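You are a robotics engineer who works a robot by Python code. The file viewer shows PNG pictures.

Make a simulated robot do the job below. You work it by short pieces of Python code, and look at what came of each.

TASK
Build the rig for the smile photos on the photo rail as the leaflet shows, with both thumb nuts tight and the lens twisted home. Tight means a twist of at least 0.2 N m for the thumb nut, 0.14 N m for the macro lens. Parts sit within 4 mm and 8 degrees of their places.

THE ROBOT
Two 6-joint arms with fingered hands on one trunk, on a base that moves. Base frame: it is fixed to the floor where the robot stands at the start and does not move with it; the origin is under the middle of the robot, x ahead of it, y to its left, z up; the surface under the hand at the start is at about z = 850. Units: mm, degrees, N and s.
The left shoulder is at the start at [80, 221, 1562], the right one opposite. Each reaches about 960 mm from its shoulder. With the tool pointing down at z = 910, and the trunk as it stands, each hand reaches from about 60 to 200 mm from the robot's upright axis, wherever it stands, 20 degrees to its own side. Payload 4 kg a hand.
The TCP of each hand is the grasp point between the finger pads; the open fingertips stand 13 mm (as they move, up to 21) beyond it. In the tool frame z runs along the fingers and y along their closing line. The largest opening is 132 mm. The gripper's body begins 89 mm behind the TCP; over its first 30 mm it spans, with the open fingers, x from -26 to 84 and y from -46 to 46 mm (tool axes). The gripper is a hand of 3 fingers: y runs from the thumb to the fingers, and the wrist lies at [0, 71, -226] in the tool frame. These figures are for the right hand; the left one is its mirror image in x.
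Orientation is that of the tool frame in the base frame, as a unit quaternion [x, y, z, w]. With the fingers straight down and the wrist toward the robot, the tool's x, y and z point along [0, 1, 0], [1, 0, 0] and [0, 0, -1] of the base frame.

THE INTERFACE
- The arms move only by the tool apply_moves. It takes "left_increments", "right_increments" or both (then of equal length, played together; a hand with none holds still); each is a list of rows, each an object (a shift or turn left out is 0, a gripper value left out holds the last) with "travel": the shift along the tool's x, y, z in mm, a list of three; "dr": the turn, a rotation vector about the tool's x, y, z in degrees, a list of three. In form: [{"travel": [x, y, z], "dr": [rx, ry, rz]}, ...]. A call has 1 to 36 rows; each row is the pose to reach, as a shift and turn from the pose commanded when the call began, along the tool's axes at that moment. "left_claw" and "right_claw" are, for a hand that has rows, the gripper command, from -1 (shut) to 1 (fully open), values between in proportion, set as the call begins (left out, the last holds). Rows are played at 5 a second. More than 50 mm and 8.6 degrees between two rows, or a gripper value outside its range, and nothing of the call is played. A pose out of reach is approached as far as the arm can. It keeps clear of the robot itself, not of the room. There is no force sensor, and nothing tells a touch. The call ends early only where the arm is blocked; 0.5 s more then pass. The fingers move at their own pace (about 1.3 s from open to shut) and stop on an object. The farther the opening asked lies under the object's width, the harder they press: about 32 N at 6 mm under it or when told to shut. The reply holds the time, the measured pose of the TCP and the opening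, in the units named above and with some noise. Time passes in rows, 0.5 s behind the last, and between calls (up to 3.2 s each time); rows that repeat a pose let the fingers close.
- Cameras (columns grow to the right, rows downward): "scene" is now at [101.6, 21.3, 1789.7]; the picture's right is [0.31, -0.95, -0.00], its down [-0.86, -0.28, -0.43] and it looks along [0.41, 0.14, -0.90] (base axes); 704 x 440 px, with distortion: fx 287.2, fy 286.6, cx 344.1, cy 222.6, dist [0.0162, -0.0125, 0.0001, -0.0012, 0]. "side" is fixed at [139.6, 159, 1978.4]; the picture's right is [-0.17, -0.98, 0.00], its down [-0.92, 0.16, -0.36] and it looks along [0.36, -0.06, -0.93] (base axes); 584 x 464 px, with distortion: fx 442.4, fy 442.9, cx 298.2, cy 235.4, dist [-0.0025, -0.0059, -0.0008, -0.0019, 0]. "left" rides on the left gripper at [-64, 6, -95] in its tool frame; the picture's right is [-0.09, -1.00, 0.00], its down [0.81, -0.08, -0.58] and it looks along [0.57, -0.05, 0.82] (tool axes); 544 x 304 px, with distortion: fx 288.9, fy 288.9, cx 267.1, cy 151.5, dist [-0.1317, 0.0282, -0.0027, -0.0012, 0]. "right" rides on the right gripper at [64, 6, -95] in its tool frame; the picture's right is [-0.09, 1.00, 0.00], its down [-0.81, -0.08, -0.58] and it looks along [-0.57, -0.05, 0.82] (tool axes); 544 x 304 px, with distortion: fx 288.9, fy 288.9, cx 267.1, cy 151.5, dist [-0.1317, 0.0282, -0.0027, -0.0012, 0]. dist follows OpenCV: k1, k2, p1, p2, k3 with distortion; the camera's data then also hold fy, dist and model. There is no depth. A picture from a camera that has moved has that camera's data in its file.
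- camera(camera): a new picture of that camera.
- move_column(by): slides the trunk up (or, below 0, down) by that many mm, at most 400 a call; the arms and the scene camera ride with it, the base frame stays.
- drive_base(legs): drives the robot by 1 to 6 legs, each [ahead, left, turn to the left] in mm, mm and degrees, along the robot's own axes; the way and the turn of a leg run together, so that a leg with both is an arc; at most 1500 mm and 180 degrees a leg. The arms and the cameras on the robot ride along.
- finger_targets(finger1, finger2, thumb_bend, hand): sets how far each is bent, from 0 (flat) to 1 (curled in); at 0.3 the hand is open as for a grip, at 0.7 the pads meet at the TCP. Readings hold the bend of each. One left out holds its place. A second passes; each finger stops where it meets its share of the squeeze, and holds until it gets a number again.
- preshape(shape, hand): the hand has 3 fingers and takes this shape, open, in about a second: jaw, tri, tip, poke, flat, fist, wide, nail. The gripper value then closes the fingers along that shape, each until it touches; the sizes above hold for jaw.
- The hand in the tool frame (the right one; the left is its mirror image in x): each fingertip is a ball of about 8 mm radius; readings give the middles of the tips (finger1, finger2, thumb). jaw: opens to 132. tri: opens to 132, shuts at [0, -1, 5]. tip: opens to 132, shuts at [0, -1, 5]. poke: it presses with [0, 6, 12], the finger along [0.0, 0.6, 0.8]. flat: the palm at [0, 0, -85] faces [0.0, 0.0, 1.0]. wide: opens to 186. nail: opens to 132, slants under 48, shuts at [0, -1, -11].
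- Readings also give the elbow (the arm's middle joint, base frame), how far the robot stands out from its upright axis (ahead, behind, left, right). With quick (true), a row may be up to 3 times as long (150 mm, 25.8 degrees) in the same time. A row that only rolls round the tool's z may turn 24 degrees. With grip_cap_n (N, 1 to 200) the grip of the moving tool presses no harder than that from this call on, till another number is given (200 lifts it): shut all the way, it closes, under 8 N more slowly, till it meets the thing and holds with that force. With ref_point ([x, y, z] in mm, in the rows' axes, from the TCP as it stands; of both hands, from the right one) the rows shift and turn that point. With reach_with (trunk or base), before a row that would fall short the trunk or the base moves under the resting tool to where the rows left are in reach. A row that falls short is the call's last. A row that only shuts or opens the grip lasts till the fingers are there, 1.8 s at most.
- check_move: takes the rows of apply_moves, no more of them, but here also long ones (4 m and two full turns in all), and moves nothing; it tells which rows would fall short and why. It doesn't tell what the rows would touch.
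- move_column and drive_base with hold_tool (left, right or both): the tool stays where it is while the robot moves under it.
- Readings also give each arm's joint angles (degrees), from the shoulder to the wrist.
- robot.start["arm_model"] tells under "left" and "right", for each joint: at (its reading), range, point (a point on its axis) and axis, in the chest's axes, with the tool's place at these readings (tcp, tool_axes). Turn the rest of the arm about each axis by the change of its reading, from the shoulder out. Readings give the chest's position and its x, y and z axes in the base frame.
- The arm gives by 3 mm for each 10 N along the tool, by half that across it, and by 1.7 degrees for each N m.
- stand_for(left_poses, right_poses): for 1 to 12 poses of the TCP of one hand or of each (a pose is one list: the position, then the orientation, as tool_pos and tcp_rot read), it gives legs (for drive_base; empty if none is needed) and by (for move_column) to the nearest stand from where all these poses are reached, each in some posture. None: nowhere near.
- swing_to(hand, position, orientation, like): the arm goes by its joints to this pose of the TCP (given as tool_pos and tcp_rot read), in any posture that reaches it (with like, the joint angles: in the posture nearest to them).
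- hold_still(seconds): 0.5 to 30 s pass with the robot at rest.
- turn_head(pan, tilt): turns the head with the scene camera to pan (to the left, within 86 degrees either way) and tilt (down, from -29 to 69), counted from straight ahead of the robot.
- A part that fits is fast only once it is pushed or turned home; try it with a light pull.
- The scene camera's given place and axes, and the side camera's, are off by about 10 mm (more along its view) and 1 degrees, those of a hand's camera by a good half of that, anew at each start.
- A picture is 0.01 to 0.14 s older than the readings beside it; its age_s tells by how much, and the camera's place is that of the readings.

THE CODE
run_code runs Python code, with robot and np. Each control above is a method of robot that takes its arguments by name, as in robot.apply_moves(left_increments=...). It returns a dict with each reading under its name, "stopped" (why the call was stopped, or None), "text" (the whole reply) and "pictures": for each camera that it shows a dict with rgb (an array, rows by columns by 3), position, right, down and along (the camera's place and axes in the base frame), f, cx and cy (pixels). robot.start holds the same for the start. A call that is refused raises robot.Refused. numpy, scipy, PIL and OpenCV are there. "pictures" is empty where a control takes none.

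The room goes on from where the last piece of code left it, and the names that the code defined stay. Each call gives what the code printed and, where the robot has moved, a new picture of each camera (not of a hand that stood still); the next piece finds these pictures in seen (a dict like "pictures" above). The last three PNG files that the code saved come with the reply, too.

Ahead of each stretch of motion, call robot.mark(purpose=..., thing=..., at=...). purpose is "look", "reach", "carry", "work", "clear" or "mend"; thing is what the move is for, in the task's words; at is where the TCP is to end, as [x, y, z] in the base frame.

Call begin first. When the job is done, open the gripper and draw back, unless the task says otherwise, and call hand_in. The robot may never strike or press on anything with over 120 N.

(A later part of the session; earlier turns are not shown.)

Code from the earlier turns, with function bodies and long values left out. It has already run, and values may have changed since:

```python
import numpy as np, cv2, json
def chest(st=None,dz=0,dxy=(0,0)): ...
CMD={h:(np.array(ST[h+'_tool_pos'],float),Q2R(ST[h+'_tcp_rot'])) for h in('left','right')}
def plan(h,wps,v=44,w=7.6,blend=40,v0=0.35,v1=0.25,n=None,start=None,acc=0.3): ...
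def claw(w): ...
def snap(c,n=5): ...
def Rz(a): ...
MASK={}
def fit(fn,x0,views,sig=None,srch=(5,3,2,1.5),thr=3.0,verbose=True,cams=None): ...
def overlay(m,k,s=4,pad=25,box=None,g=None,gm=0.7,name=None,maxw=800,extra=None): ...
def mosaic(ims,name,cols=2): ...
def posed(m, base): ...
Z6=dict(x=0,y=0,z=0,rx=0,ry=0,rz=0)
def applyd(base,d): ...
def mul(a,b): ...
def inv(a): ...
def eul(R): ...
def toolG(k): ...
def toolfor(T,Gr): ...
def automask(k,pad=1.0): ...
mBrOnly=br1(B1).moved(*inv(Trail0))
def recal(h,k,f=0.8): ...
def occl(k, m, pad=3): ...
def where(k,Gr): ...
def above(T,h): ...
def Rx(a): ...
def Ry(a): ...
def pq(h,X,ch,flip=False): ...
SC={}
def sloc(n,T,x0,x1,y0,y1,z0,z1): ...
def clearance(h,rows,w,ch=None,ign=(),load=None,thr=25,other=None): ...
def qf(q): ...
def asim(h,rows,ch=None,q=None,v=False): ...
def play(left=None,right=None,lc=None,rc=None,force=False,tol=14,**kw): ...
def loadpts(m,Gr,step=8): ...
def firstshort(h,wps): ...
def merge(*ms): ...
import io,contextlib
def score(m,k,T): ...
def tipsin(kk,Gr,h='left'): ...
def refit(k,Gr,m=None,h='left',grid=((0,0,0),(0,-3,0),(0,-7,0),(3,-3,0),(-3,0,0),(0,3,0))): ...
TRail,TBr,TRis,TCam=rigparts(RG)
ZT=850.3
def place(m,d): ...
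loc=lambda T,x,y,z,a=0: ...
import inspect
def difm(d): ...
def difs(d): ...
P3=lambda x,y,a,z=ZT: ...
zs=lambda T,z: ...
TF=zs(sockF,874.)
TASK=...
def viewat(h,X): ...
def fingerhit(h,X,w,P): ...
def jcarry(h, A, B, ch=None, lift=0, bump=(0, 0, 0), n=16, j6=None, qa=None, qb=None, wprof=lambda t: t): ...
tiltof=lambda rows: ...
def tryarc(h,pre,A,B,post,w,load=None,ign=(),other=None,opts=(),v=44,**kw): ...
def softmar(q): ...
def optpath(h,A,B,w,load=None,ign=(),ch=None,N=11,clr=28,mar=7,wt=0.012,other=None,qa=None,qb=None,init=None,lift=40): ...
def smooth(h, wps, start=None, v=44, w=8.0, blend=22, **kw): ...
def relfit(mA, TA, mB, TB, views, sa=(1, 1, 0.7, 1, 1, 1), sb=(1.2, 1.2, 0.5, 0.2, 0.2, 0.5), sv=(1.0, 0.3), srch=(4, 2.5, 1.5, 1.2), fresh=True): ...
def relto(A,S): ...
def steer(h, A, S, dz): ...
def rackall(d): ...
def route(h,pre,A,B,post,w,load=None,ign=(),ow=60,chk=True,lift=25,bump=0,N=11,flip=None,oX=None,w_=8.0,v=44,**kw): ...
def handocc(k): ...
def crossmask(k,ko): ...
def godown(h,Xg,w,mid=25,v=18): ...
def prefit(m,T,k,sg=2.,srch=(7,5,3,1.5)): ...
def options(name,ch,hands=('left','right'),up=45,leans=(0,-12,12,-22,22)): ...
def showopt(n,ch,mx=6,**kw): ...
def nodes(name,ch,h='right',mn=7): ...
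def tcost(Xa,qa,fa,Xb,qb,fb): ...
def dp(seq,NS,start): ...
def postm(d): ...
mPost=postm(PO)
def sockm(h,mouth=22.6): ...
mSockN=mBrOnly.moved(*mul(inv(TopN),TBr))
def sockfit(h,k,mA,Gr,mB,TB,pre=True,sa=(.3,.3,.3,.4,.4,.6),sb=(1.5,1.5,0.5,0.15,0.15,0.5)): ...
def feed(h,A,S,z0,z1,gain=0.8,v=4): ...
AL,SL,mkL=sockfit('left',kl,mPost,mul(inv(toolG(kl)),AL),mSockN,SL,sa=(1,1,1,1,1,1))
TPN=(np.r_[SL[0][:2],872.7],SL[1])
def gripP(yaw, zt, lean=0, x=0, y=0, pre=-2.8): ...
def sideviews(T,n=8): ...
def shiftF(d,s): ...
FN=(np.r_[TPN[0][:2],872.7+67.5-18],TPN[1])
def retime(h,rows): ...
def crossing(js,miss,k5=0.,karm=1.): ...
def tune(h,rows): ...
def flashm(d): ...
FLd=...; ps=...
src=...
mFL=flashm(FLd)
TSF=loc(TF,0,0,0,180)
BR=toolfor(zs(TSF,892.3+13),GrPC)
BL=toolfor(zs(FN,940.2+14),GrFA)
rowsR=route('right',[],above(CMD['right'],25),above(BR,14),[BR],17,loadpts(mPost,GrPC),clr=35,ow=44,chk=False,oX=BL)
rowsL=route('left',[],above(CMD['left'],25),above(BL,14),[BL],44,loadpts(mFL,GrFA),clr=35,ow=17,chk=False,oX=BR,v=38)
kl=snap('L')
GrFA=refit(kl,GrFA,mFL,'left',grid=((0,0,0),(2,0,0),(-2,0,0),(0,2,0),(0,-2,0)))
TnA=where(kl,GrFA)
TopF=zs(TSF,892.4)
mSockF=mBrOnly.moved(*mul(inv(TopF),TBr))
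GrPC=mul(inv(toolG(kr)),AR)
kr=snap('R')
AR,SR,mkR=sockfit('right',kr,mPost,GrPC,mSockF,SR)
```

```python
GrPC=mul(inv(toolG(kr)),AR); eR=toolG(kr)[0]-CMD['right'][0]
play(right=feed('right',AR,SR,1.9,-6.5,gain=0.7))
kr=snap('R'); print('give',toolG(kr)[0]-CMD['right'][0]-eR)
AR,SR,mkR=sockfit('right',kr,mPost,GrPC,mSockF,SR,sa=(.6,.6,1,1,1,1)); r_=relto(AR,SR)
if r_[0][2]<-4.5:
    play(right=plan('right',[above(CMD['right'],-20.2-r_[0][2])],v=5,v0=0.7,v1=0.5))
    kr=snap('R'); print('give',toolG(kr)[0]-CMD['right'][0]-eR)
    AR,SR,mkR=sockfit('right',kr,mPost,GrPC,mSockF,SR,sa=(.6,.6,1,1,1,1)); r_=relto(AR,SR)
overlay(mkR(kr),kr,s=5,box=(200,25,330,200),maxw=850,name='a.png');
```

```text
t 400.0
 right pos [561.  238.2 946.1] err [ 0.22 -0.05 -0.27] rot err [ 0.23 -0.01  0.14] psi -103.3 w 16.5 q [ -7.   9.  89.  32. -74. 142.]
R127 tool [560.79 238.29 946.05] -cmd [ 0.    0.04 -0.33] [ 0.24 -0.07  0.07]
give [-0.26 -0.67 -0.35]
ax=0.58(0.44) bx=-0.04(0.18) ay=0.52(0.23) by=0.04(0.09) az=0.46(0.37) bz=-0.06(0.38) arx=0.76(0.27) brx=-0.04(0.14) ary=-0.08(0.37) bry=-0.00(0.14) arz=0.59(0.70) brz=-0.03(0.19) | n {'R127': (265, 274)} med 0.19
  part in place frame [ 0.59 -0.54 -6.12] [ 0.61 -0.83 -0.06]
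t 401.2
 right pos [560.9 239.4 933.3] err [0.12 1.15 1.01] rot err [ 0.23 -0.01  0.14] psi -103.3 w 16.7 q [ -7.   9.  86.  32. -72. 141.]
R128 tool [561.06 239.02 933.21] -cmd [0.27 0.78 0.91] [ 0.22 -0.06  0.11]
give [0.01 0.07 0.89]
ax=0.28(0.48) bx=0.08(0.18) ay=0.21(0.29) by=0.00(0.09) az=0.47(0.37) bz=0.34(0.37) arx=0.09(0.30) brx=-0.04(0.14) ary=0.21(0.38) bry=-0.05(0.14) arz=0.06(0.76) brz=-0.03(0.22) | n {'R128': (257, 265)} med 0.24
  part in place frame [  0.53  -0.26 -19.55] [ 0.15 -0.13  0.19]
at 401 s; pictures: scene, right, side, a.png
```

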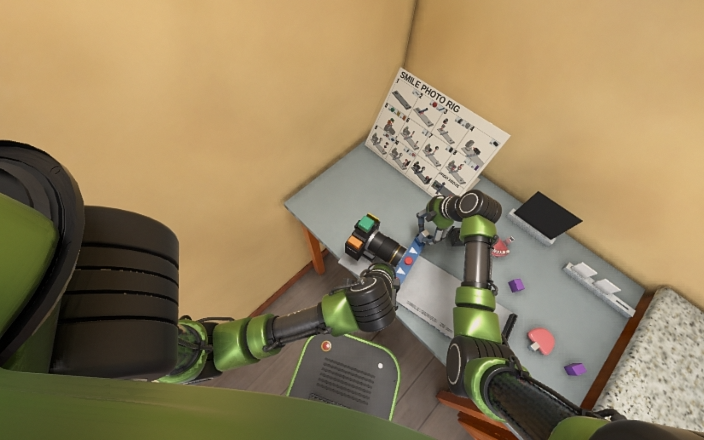

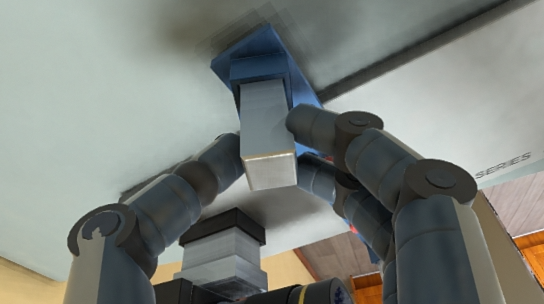

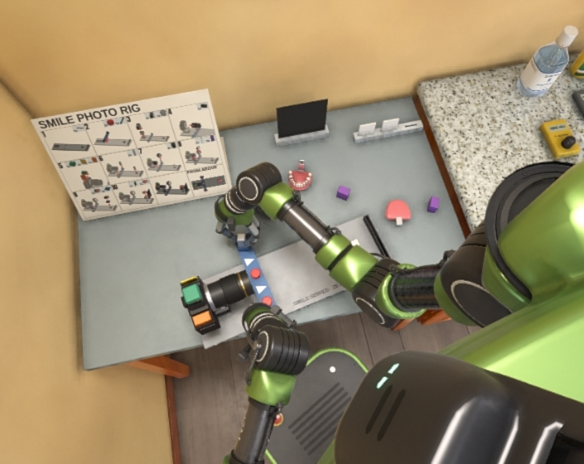

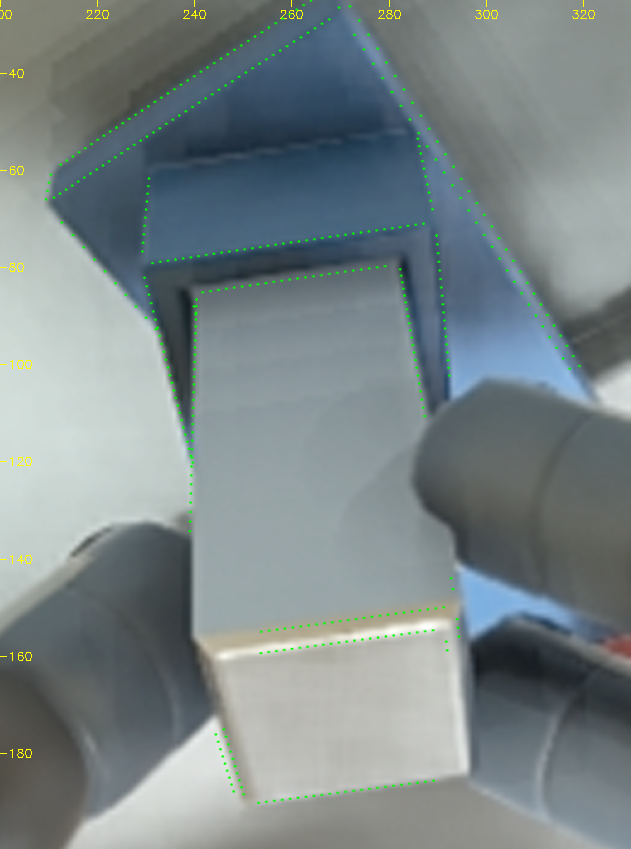

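```python
robot.mark(purpose='clear',thing='third grey post',at=(CMD['right'][0]+[0,0,35]).round().tolist())
play(right=[above(CMD['right'],0.7)]*2,rc=claw(66))
kr=snap('R'); automask(kr,0.3)
def postfit(k,mS,S):
    with contextlib.redirect_stdout(io.StringIO()):
        S=prefit(mS,S,k,sg=1.5,srch=(3,2,1.5)); res=[]
        for rx,ry in((0,0),(-1.2,0),(1.2,0),(0,1.2),(0,-1.2)):
            A_,S_,mk=relfit(mPost,mul(loc(S,0,0,-19.6),(np.zeros(3),Rx(rx)@Ry(ry))),mS,S,[k],sa=(.2,.2,.8,1,1,.7),sb=(.3,.3,.3,.1,.1,.1),srch=(3,2,1.5,1.2),fresh=False); res.append((score(mPost,k,A_),A_,S_,mk))
    sc,A_,S_,mk=max(res,key=lambda a:a[0]); print('score %.2f'%sc); relto(A_,S_); return A_,S_,mk
AF,SF,mk=postfit(kr,mSockF,SR); PFrel=mul(inv(SF),AF)
overlay(mk(kr),kr,s=5,box=(200,25,330,200),maxw=850,name='a.png')
TPF=(np.r_[560.3,238.7,872.7],Rz(259.9)); sloc('postF',TPF,-10,10,-10,10,0,68)
FF=(np.r_[TPF[0][:2],872.7+67.5-18],TPF[1]); TFB=P3(**ps['B'])
for z in(1528,1585):
    ch=(np.r_[chest()[0][:2],z],chest()[1])
    for ln in(-12,-6,0,6,12):
        Gt=gripP(270,52,ln,x=-5.5,pre=-1.2); print(z,ln,pq('right',mul(TFB,Gt),ch),pq('right',mul(above(TFB,35),Gt),ch),pq('right',mul(FF,Gt),ch),pq('right',mul(above(FF,40),Gt),ch))
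```

```text
t 402.7
 right pos [561.1 239.1 933.6] err [0.32 0.85 0.61] rot err [ 0.23 -0.01  0.14] psi -103.3 w 65.0 q [ -7.   9.  86.  32. -72. 141.]
R129 tool [561.26 238.74 933.49] -cmd [0.48 0.49 0.5 ] [ 0.19 -0.06  0.12]
score 0.63
  part in place frame [  0.14  -0.06 -20.12] [ 0.75  0.62 -0.48]
1528 -12 [9, 16, 72, 39, -98, 59] m17 [9, 15, 79, 40, -103, 63] m12 [-26, 16, 84, -40, -91, -123] m23 [-26, 17, 90, -40, -96, -127] m18
1528 -6 [7, 20, 67, 37, -100, 62] m14 [7, 19, 74, 38, -105, 66] m9 [-24, 13, 89, -37, -88, -121] m27 [-24, 14, 95, -37, -93, -125] m21
1528 0 [6, 24, 61, 35, -102, 66] m12 [6, 23, 69, 36, -107, 70] m7 [-23, 9, 94, -34, -84, -119] m30 [-23, 10, 99, -34, -89, -123] m25
1528 6 [5, 28, 54, 33, -104, 68] m11 [5, 27, 62, 34, -109, 72] m5 [-22, 6, 98, -32, -80, -117] m35 [-22, 7, 103, -31, -85, -121] m29
1528 12 [4, 34, 44, 31, -104, 70] m11 [4, 31, 54, 33, -110, 74] m4 [-20, 3, 101, -29, -75, -115] m40 [-20, 4, 106, -28, -81, -118] m34
1585 -12 [9, 19, 58, 39, -89, 52] m25 [9, 17, 67, 39, -95, 56] m20 [-26, 16, 74, -40, -84, -116] m31 [-26, 16, 81, -40, -89, -121] m26
1585 -6 [7, 23, 53, 37, -91, 56] m23 [7, 20, 62, 37, -97, 60] m17 [-24, 12, 80, -38, -80, -115] m34 [-24, 12, 87, -37, -86, -119] m29
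1585 0 [6, 28, 45, 34, -92, 59] m22 [6, 25, 56, 35, -99, 63] m16 [-23, 9, 85, -35, -76, -114] m38 [-23, 9, 91, -35, -82, -117] m33
1585 6 [5, 34, 33, 32, -91, 60] m18 [5, 30, 48, 33, -99, 66] m15 [-22, 6, 89, -33, -72, -112] m43 [-22, 6, 95, -32, -77, -116] m37
1585 12 none [4, 36, 35, 31, -98, 67] m16 [-20, 2, 92, -30, -67, -110] m48 [-20, 2, 98, -29, -72, -114] m42
at 403 s; pictures: scene, right, side, a.png
```

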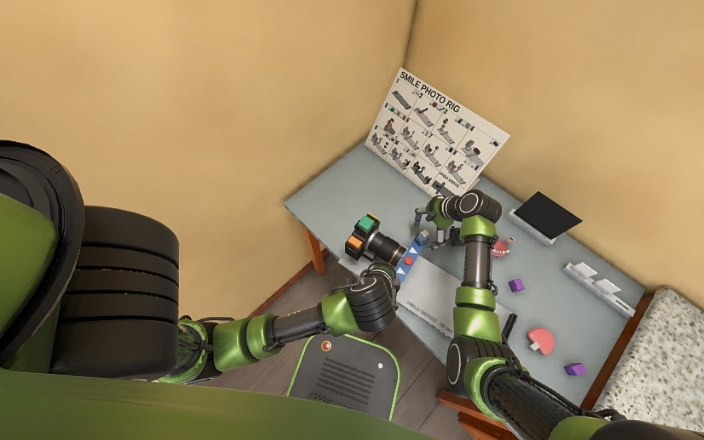

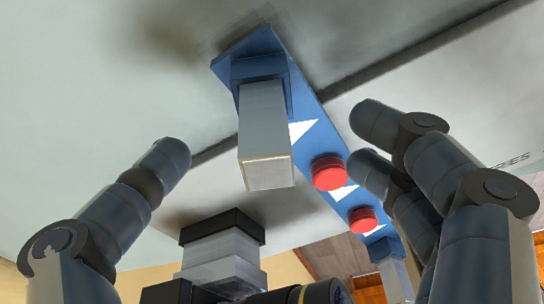

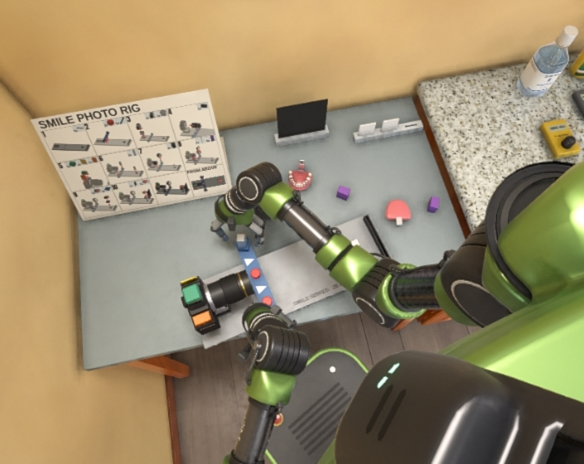

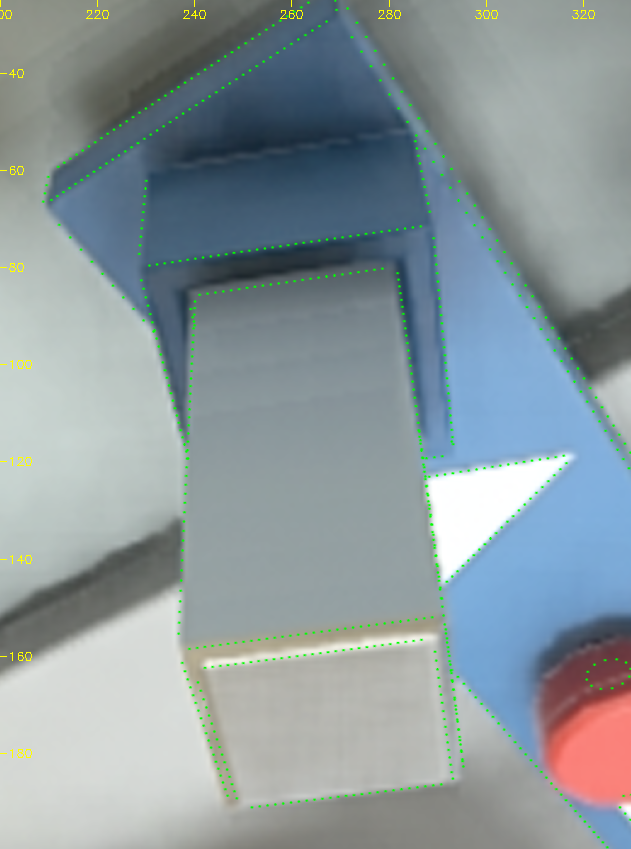

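```python
kl=snap('L')
def onpostfit(k,mA,Gr,mS,S,Prel,sp=0.7,sa=(.3,.3,.3,.3,.3,.4),pre=True):
    # held part against socket + post; the post may lean in its socket
    automask(k,0.3); Tn=mul(toolG(k),Gr)
    if pre:
        msk=MASK[k].copy(); occl(k,mA.moved(*Tn)); mB=merge(mS,mPost.moved(*Prel))
        with contextlib.redirect_stdout(io.StringIO()): dd=fit(posed(mB,S),Z6,[k],sig=dict(x=3,y=3,z=0.5,rx=.1,ry=.1,rz=.5),srch=(7,5,3,1.5))
        S=applyd(S,dd); MASK[k]=msk
    x0={**{'a'+n:0. for n in Z6},**{'b'+n:0. for n in Z6},'px':0.,'py':0.}; sg={**{'a'+n:sa[i] for i,n in enumerate(Z6)},**{'b'+n:v for n,v in zip(Z6,(1.5,1.5,.5,.15,.15,.5))},'px':sp,'py':sp}
    def poses(d):
        B=applyd(S,{n:d['b'+n] for n in Z6}); return applyd(Tn,{n:d['a'+n] for n in Z6}),B,mul(Prel,(np.zeros(3),Rx(d['px'])@Ry(d['py'])))
    def fn(d): A,B,Pr=poses(d); return merge(mA.moved(*A),mS.moved(*B),mPost.moved(*mul(B,Pr)))
    d=fit(fn,x0,[k],sig=sg,srch=(2.5,1.5,1.2)); A,B,Pr=poses(d); top=mul(mul(B,Pr),(np.array([0,0,67.5]),np.eye(3)))
    return A,B,Pr,(top[0],Rz(eul(top[1])[0])),fn(d)
PNrel=(np.array([0,0.2,-19.6]),Rx(-0.7))
AL,SL,PNrel,TopPN,mm=onpostfit(kl,mFL,GrFA,mSockN,SL,PNrel); relto(AL,TopPN); print(eul(PNrel[1]),TopPN[0])
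overlay(mm,kl,s=7,box=(200,0,380,130),gm=0.6,maxw=1300,name='a.png');
GfB=gripP(270,52,8,x=-5.5,pre=-1.2); XgB=mul(TFB,GfB); XhB=mul(above(TFB,48),gripP(270,52,0,x=-5.5,pre=-1.2)); print(pq('right',XhB,chest()))
recal('right',kr,0.7)
clearance('right',[XgB],60,thr=30)
rowsR=route('right',[],above(CMD['right'],30),above(XhB,6),[XhB],66,clr=30,ow=44,N=7,mar=5)
```

```text
L69 tool [ 314.66  178.45 1008.34] -cmd [ 0.72 -1.9  -1.71] [-0.2   0.02  0.1 ]
ax=0.01(0.14) ay=0.10(0.12) az=-0.01(0.09) arx=-0.11(0.12) ary=0.16(0.13) arz=0.10(0.18) bx=0.02(0.15) by=-0.05(0.13) bz=-0.14(0.35) brx=0.00(0.14) bry=0.03(0.10) brz=-0.00(0.06) px=-0.33(0.24) py=0.04(0.19) | n {'L69': (775, 935)} med 0.20
  part in place frame [ 1.74 -1.77 12.19] [ 0.05  0.18 -0.31]
[-0.    0.04 -1.03] [319.21 175.52 940.41]
[6, 23, 71, 37, -109, 71] m5
  right clear: flashB 3 (tip@0), stage 20 (tip@0)
  right 12 rows, min margin 6 at 10, max dq 8, end [   6.   23.   71.   37. -109.   71.]
  tilt 11 [[561, 239, 946], [591, 226, 971], [624, 196, 967], [652, 166, 962]]
  right clear: postF 23 (tip@0), flashB 26 (tip@11), ARM 101 (elbow/flange@0)
   (None, '')
at 403 s; pictures: scene, side, a.png
```

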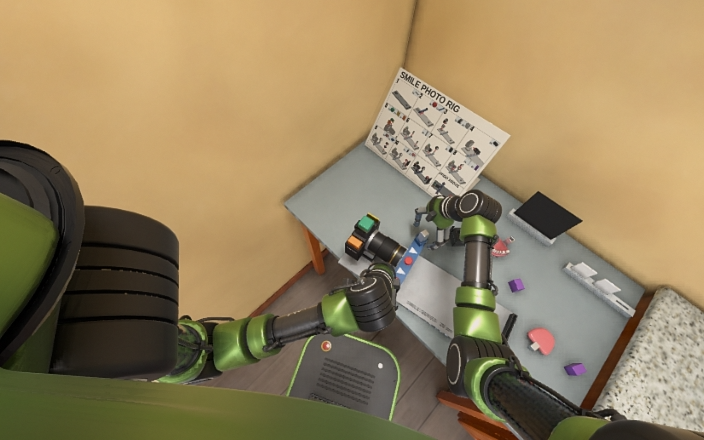

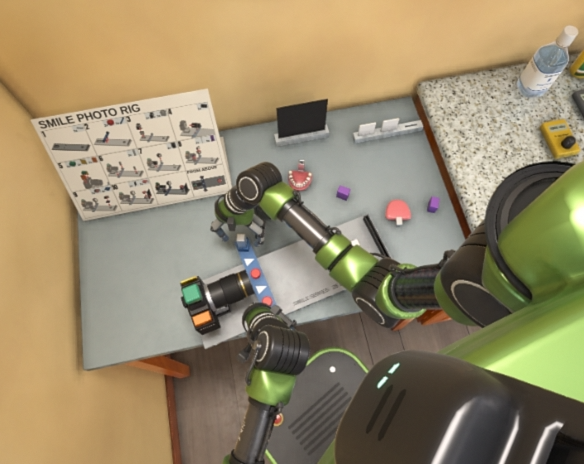

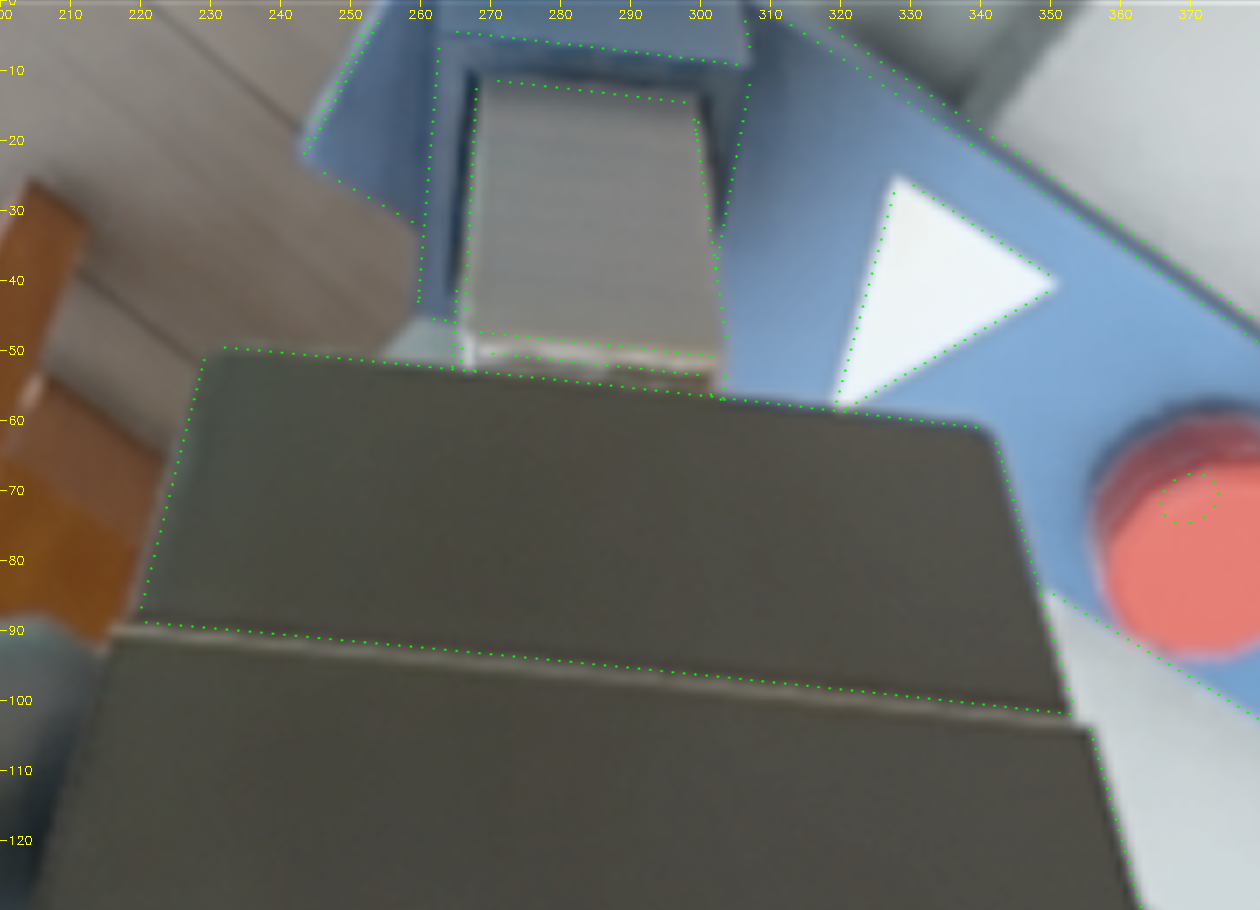

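```python
GrFA=mul(inv(toolG(kl)),AL)
rl=plan('left',[steer('left',AL,TopPN,2.6)],v=5,w=2,v0=0.6,v1=0.5)
robot.mark(purpose='carry',thing='first flash head',at=steer('left',AL,TopPN,-18)[0].round().tolist())
play(left=rl,right=rowsR)
kr=snap('R'); kl=snap('L'); automask(kr,0.3)
AL,SL,PNrel,TopPN,mm=onpostfit(kl,mFL,GrFA,mSockN,SL,PNrel,sp=0.3); relto(AL,TopPN)
dB=fit(lambda d:place(mFL,d),dict(ps['B']),[kr],srch=(8,5,2.5,1.5))
mosaic([overlay(mm,kl,s=5,box=(200,0,380,130),gm=0.6,maxw=900),overlay(place(mFL,dB),kr,s=5)],'a.png')
```

```text
t 405.6
 left pos [313.9 181.6 999.9] err [ 0.04 -1.17 -0.54] rot err [0.12 0.17 0.13] psi -140.6 w 44.2 q [ -58.  -21.  126.  -32.  -80. -110.]
 right pos [660.9 158.  954.4] err [ 2.05 -0.83 -0.4 ] rot err [-0.18  0.23  0.26] psi -39.1 w 65.1 q [   6.   22.   72.   36. -110.   71.]
R130 tool [659.52 157.62 954.16] -cmd [ 0.67 -1.21 -0.63] [-0.21  0.21  0.21]
L70 tool [314.06 181.56 999.69] -cmd [ 0.2  -1.21 -0.75] [0.08 0.11 0.14]
ax=0.01(0.14) ay=-0.01(0.12) az=-0.08(0.09) arx=0.00(0.12) ary=0.05(0.13) arz=0.01(0.18) bx=-0.06(0.15) by=-0.01(0.12) bz=0.07(0.35) brx=0.00(0.14) bry=-0.03(0.10) brz=0.02(0.06) px=-0.02(0.20) py=-0.05(0.29) | n {'L70': (771, 916)} med 0.22
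  part in place frame [-1.18  0.37  3.2 ] [0.03 0.31 0.06]
x=662.07(0.05) y=163.38(0.05) a=50.51(0.14) | n {'R130': (423, 430)} med 0.40
at 406 s; pictures: scene, right, left, side, a.png
```

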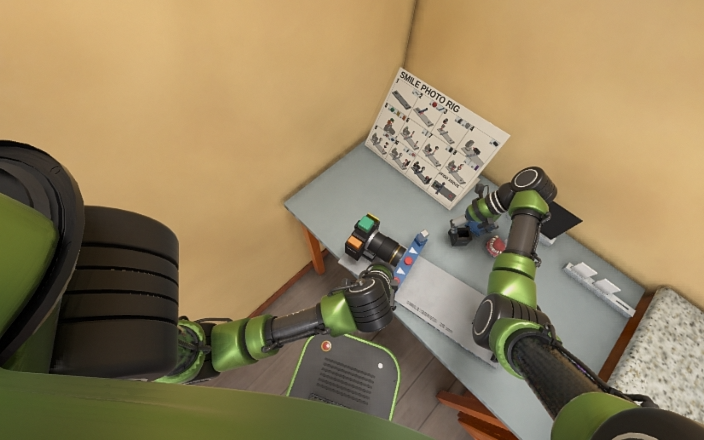

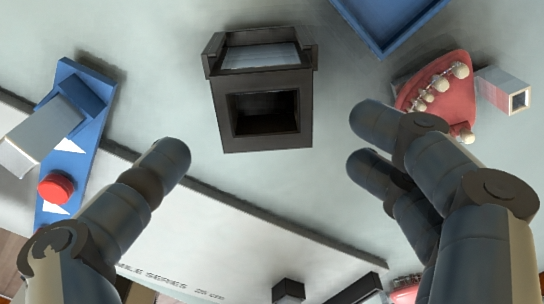

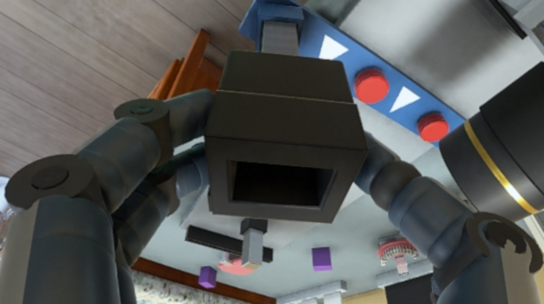

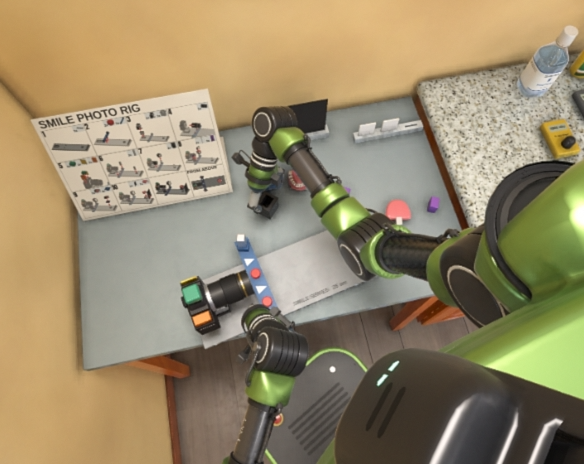

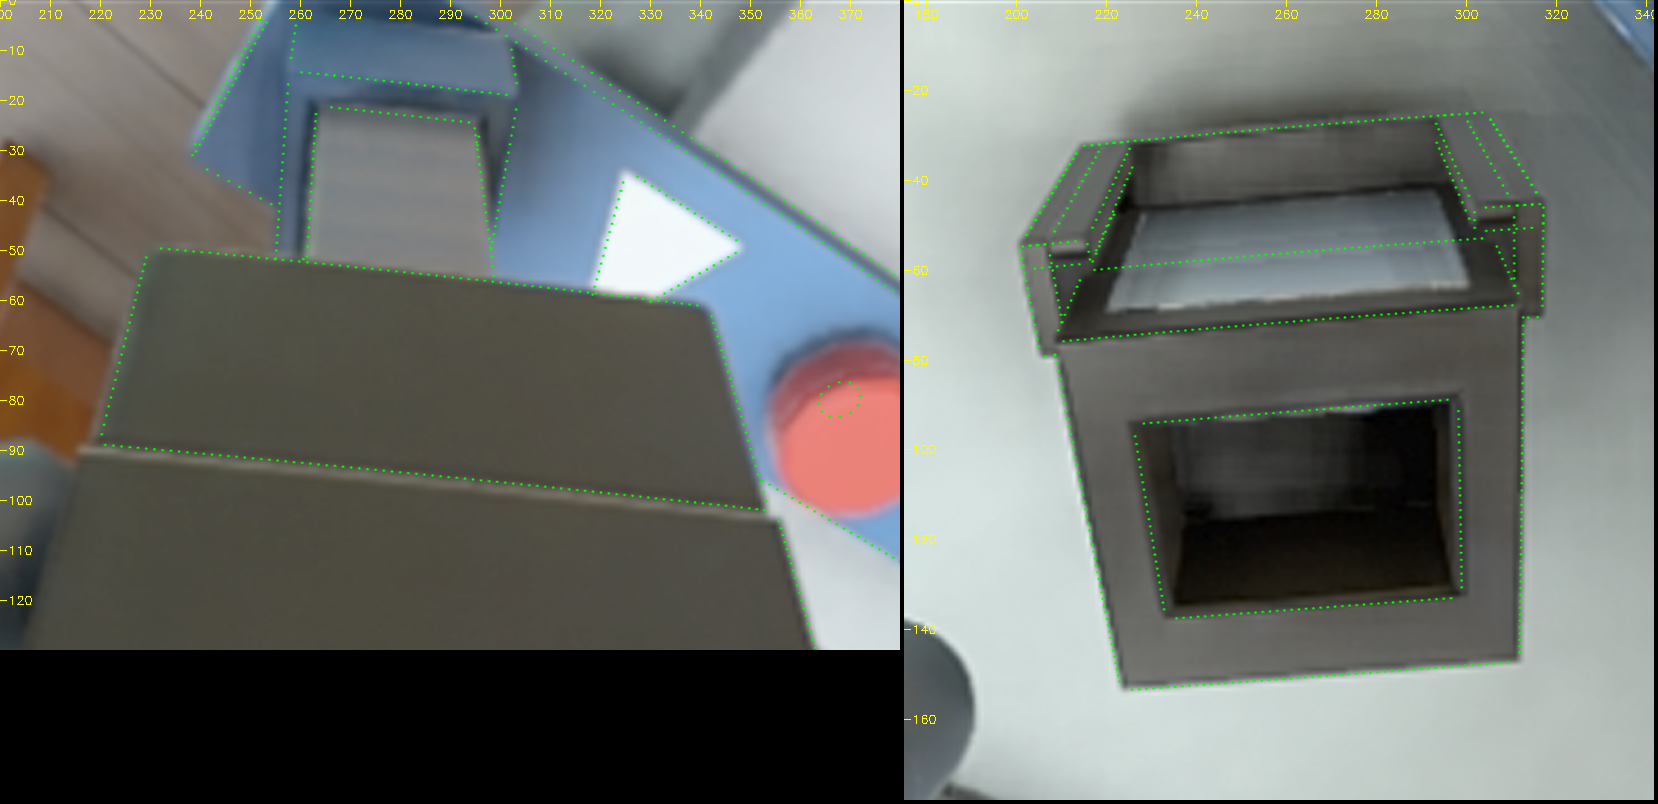

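```python
GrFA=mul(inv(toolG(kl)),AL); eL=toolG(kl)[0]-CMD['left'][0]
TFB=P3(**dB); recal('right',kr,0.7); XgB=mul(TFB,GfB)
rr=plan('right',[above(XgB,22),XgB],v=14,w=4,v0=0.35,v1=0.25,blend=10); asim('right',rr)
play(left=feed('left',AL,TopPN,2.2,-4.5,gain=0.75),right=rr,rc=claw(60))
kr=snap('R'); kl=snap('L'); automask(kr,0.3); print('give',toolG(kl)[0]-CMD['left'][0]-eL)
AL,SL,PNrel,TopPN,mm=onpostfit(kl,mFL,GrFA,mSockN,SL,PNrel,sp=0.7,sa=(.5,.5,.8,.7,.7,.5)); relto(AL,TopPN)
dB=fit(lambda d:place(mFL,d),{**dB,'z':ZT},[kr],srch=(5,3,1.5),sig=dict(z=0.8)); print(tipsin(kr,mul(inv(toolG(kr)),P3(**dB)),'right'))
mosaic([overlay(mm,kl,s=5,box=(200,0,380,130),gm=0.6,maxw=900),overlay(place(mFL,dB),kr,s=4)],'a.png')
```

```text
right 6 rows, min margin 6 at 0, max dq 7, end [   4.   30.   51.   33. -103.   69.]
t 407.6
 left pos [315.4 182.5 991.5] err [ 1.34  0.31 -1.19] rot err [0.16 0.05 0.06] psi -140.7 w 44.2 q [ -58.  -21.  125.  -32.  -78. -109.]
 right pos [659.6 160.3 907.1] err [0.7  0.62 0.34] rot err [ 0.2   0.14 -0.16] psi -39.5 w 60.1 q [   4.   29.   53.   33. -104.   70.]
R131 tool [658.58 160.23 906.99] -cmd [-0.32  0.54  0.24] [ 0.26  0.14 -0.14]
L71 tool [315.15 181.99 991.35] -cmd [ 1.09 -0.19 -1.34] [0.11 0.   0.16]
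give [ 0.9   1.02 -0.59]
ax=0.06(0.17) ay=-0.02(0.15) az=-0.08(0.10) arx=-0.00(0.14) ary=-0.00(0.16) arz=0.03(0.22) bx=-0.10(0.15) by=-0.04(0.12) bz=0.01(0.34) brx=-0.01(0.14) bry=-0.00(0.10) brz=0.01(0.05) px=-0.28(0.30) py=-0.28(0.66) | n {'L71': (777, 920)} med 0.23
  part in place frame [ 0.27  0.02 -4.97] [ 0.04 -0.05  0.11]
x=662.68(0.04) y=163.21(0.04) a=50.47(0.10) z=851.16(0.07) | n {'R131': (622, 645)} med 0.36
[[  6.  -36.4  50.2]
 [-17.1 -36.2  53.3]
 [ -5.2  40.7  50.8]]
at 408 s; pictures: scene, right, left, side, a.png
```

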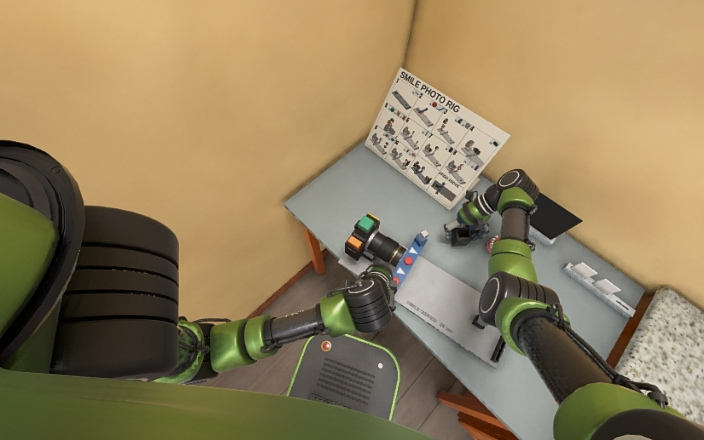

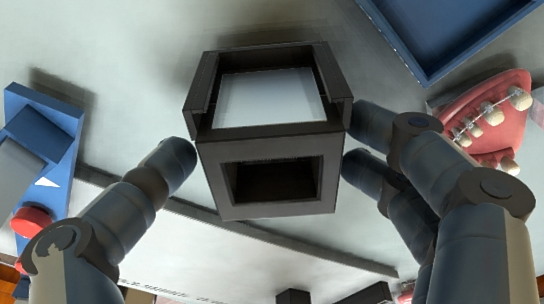

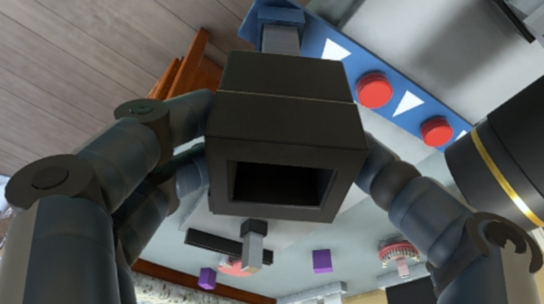

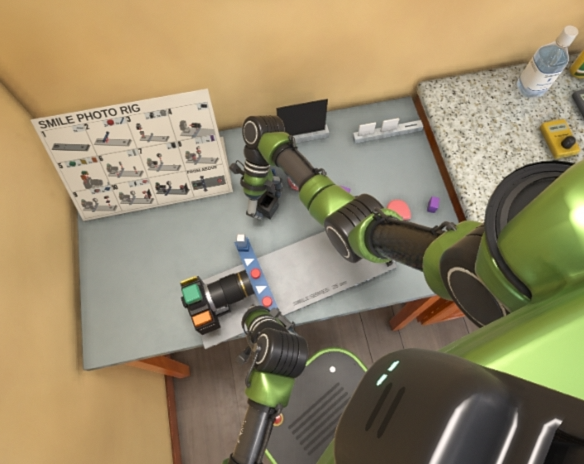

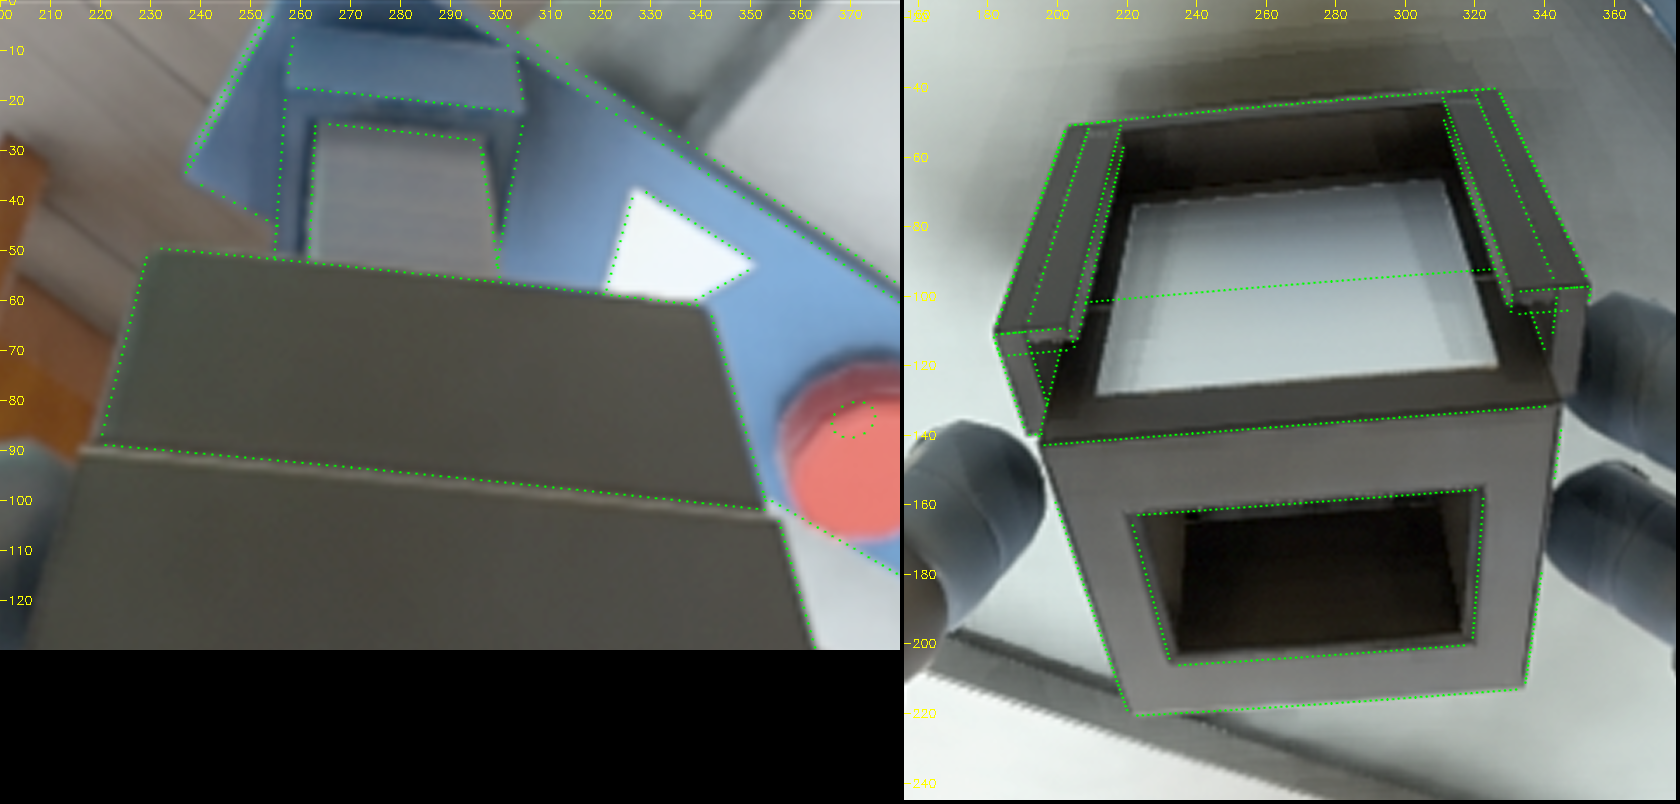

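```python
import inspect
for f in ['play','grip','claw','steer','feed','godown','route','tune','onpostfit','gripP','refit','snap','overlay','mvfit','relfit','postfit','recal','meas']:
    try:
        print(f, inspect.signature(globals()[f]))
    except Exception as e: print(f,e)
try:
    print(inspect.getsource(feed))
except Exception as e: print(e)
print(CMD); print(list(SC.keys()))
print(eul(AL), eul(SL), PNrel)
```

```text
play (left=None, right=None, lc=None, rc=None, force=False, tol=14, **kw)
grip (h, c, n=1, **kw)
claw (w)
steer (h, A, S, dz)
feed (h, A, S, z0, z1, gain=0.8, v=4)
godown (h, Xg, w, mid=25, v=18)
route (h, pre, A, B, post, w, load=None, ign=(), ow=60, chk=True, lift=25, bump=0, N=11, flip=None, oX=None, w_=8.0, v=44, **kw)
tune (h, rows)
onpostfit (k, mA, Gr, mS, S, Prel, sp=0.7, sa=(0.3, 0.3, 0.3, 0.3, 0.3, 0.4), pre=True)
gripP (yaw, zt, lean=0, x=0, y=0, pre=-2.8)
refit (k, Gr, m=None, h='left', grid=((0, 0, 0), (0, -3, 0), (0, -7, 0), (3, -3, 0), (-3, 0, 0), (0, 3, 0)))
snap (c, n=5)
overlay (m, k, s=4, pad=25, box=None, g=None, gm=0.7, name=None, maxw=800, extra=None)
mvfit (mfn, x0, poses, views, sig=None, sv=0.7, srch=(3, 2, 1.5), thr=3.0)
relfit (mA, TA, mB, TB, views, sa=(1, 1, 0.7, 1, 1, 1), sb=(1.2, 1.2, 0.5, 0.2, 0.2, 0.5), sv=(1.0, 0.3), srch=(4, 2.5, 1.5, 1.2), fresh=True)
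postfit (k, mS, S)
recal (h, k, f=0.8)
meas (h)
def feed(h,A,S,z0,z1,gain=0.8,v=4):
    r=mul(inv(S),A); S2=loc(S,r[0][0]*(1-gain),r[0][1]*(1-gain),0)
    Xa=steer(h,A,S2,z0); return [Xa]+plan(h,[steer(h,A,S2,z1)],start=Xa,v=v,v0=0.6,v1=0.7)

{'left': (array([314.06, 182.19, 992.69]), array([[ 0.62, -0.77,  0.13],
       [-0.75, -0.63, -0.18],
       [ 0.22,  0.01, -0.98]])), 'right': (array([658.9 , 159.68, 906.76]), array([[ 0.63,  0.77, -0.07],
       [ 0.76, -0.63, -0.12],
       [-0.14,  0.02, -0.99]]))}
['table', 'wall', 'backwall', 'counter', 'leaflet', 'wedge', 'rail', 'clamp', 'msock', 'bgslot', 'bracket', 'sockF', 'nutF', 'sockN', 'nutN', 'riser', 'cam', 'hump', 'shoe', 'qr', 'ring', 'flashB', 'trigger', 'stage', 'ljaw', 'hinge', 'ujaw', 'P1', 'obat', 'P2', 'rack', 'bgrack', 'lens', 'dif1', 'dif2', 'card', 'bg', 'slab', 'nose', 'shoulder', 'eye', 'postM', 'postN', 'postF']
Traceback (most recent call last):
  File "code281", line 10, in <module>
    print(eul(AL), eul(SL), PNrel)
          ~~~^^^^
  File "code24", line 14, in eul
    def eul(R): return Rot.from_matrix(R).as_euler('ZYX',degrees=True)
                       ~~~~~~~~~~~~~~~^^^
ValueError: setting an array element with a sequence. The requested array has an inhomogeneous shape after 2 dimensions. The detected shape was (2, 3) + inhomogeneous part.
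at 408 s; pictures: none, as the robot has not moved
```

```python
print(AL[0],eul(AL[1]), SL[0],eul(SL[1]), PNrel)
```

```text
[320.01 176.65 935.5 ] [-50.73  -0.05   0.11] [318.72 175.75 892.58] [-50.78   0.22   0.26] (array([  0. ,   0.2, -19.6]), array([[ 1.  ,  0.  , -0.01],
       [ 0.  ,  1.  ,  0.02],
       [ 0.01, -0.02,  1.  ]]))
at 408 s; pictures: none, as the robot has not moved
```

```python
print(TopPN[0],eul(TopPN[1]), 'e',eL if 'eL' in globals() else None)
X=above(CMD['left'],-12.0)
robot.mark(purpose='carry',thing='flash head',at=[float(v) for v in X[0]])
play(left=plan('left',[X],v=4,v0=0.6,v1=0.5))
kl=snap('L')
A,S,Pr,top,m=onpostfit(kl,mFL,GrFA,mSockN,SL,PNrel)
print('A',A[0],eul(A[1]),'S',S[0],eul(S[1]),'top',top[0], 'rel',mul(inv(top),A)[0])
overlay(m,kl,s=3,name='o1.png')
```

```text
[319.82 176.85 940.47] [-50.77   0.     0.  ] e [ 0.2  -1.21 -0.75]
t 409.1
 left pos [315.1 180.7 978.7] err [ 1.04 -1.49 -1.99] rot err [0.16 0.05 0.06] psi -140.7 w 44.2 q [ -58.  -21.  123.  -32.  -76. -108.]
L72 tool [315.23 181.06 979.09] -cmd [ 1.18 -1.13 -1.6 ] [0.18 0.01 0.15]
ax=0.03(0.14) ay=0.03(0.12) az=-0.06(0.09) arx=0.07(0.12) ary=-0.03(0.13) arz=0.04(0.19) bx=-0.03(0.13) by=-0.00(0.12) bz=0.02(0.33) brx=-0.03(0.14) bry=0.09(0.09) brz=-0.03(0.05) px=-0.17(0.37) py=-0.18(0.67) | n {'L72': (783, 933)} med 0.20
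A [320.05 175.83 923.24] [-50.72   0.05   0.21] S [318.67 175.36 892.39] [-50.83   0.28   0.11] top [319.92 176.79 940.27] rel [  0.83  -0.51 -17.03]
at 409 s; pictures: scene, left, side, o1.png
```

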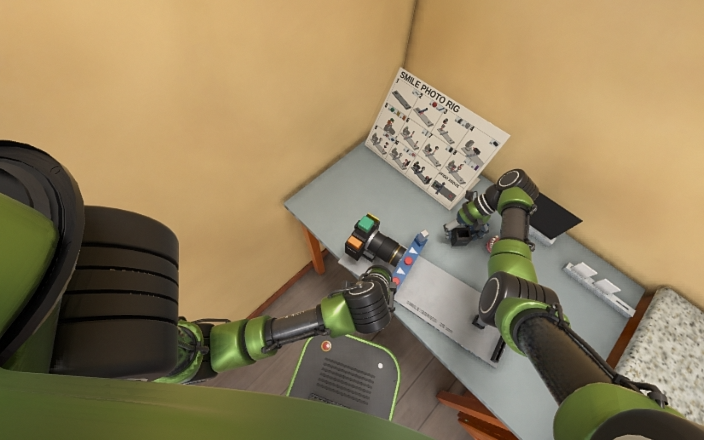

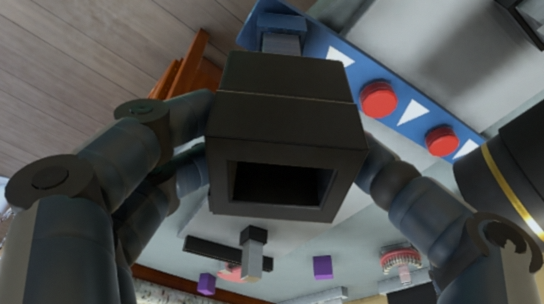

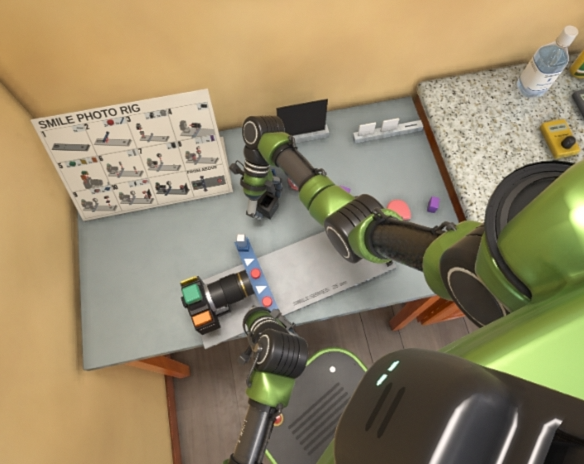

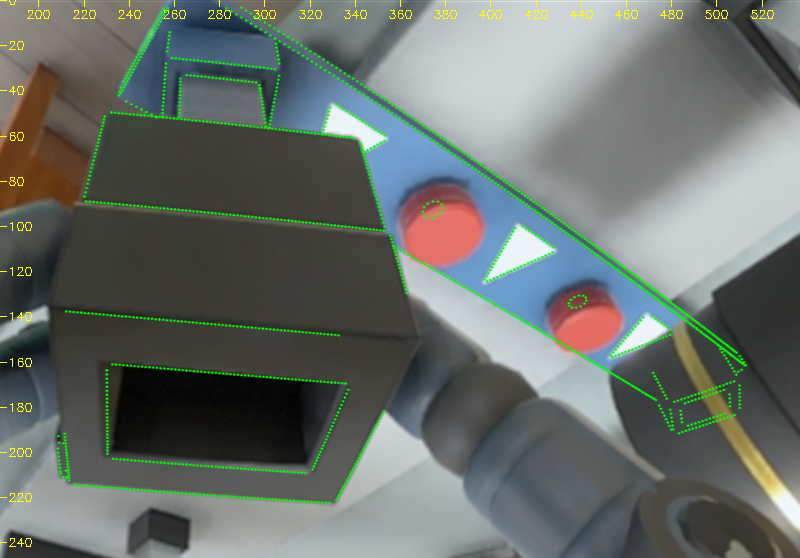

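```python
X=above(CMD['left'],-0.8)
robot.mark(purpose='clear',thing='flash head',at=[float(v) for v in X[0]])
play(left=[X],lc=claw(64))
kl=snap('L')
SL=S; PNrel=Pr
automask(kl,0.3)
FNs=A
d=relfit(mFL,A,merge(mSockN,mPost.moved(*PNrel)),SL,[kl])
print(d)
```

```text
t 410.2
 left pos [313.7 180.7 978.7] err [-0.36 -1.49 -1.19] rot err [0.16 0.05 0.06] psi -140.7 w 63.0 q [ -58.  -21.  123.  -32.  -76. -108.]
L73 tool [313.61 180.61 978.52] -cmd [-0.44 -1.57 -1.38] [0.1  0.06 0.12]
ax=-1.30(0.18) bx=-1.51(0.13) ay=-0.18(0.14) by=-0.70(0.12) az=-0.33(0.08) bz=0.19(0.34) arx=0.30(0.13) brx=-0.02(0.16) ary=0.15(0.15) bry=-0.01(0.10) arz=0.88(0.19) brz=-0.00(0.05) | n {'L73': (862, 997)} med 0.20
((array([318.75, 175.65, 922.91]), array([[ 0.64,  0.76,  0.  ],
       [-0.76,  0.64, -0.01],
       [-0.01,  0.  ,  1.  ]])), (array([317.16, 174.67, 892.57]), array([[ 0.63,  0.78,  0.  ],
       [-0.78,  0.63, -0.  ],
       [-0.  ,  0.  ,  1.  ]])), <function relfit.<locals>.<lambda> at 0x7f4bd136b060>)
at 410 s; pictures: scene, left, side
```

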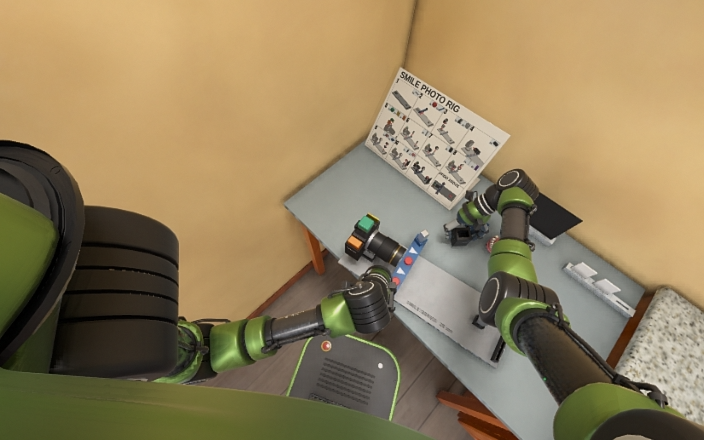

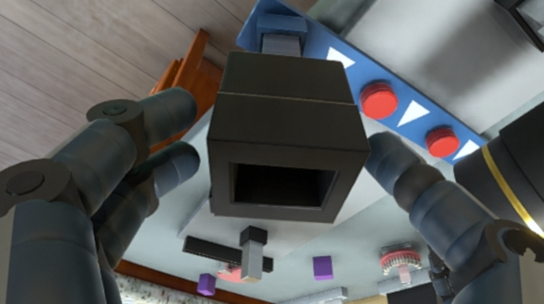

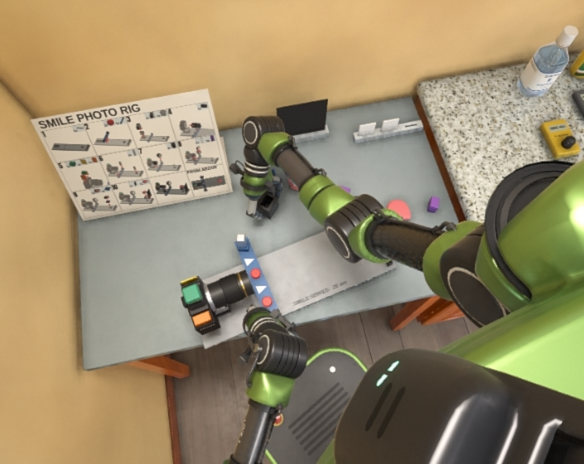

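```python
A,S,_=d
TFA=(A[0]+[0.6,0.5,-0.2],A[1]); print(TFA[0],eul(TFA[1]))
for k in TASK: print(k)
print(TASK['P1N'] if 'P1N' in TASK else list(TASK.items())[0])
print(SC['flashB'],SC['postN'])
```

```text
[319.35 176.15 922.71] [-49.84   0.38   0.28]
obat
card
trig
pA>N
pA>F
pC>N
pC>M
pB>F
pB>M
fA>N
fB>F
fA>F
fB>N
d1>N
d2>F
P1>F
P2>N
stage
ljaw
ujaw
bg
d1>F
d2>N
pC>F
pB>N
P1>N
P2>F
('obat', ((array([ 467.84, -315.43,  850.3 ]), array([[ 0.61, -0.79,  0.  ],
       [ 0.79,  0.61,  0.  ],
       [ 0.  ,  0.  ,  1.  ]])), [(array([353.91, 338.21, 969.91]), array([[ 0.24,  0.97,  0.  ],
       [-0.97,  0.24, -0.  ],
       [-0.01, -0.  ,  1.  ]])), (array([353.91, 338.21, 969.91]), array([[-0.24, -0.97,  0.  ],
       [ 0.97, -0.24, -0.  ],
       [ 0.01,  0.  ,  1.  ]]))], [(0, 45), (180, 45)]))
('b', array([662.62, 163.08, 885.05]), array([[ 0.63, -0.78,  0.  ],
       [ 0.78,  0.63,  0.  ],
       [ 0.  ,  0.  ,  1.  ]]), array([26.25, 27.  , 34.75])) ('b', array([318.23, 174.92, 906.7 ]), array([[ 0.63,  0.77, -0.  ],
       [-0.77,  0.63, -0.01],
       [-0.  ,  0.01,  1.  ]]), array([10., 10., 34.]))
at 410 s; pictures: none, as the robot has not moved
```

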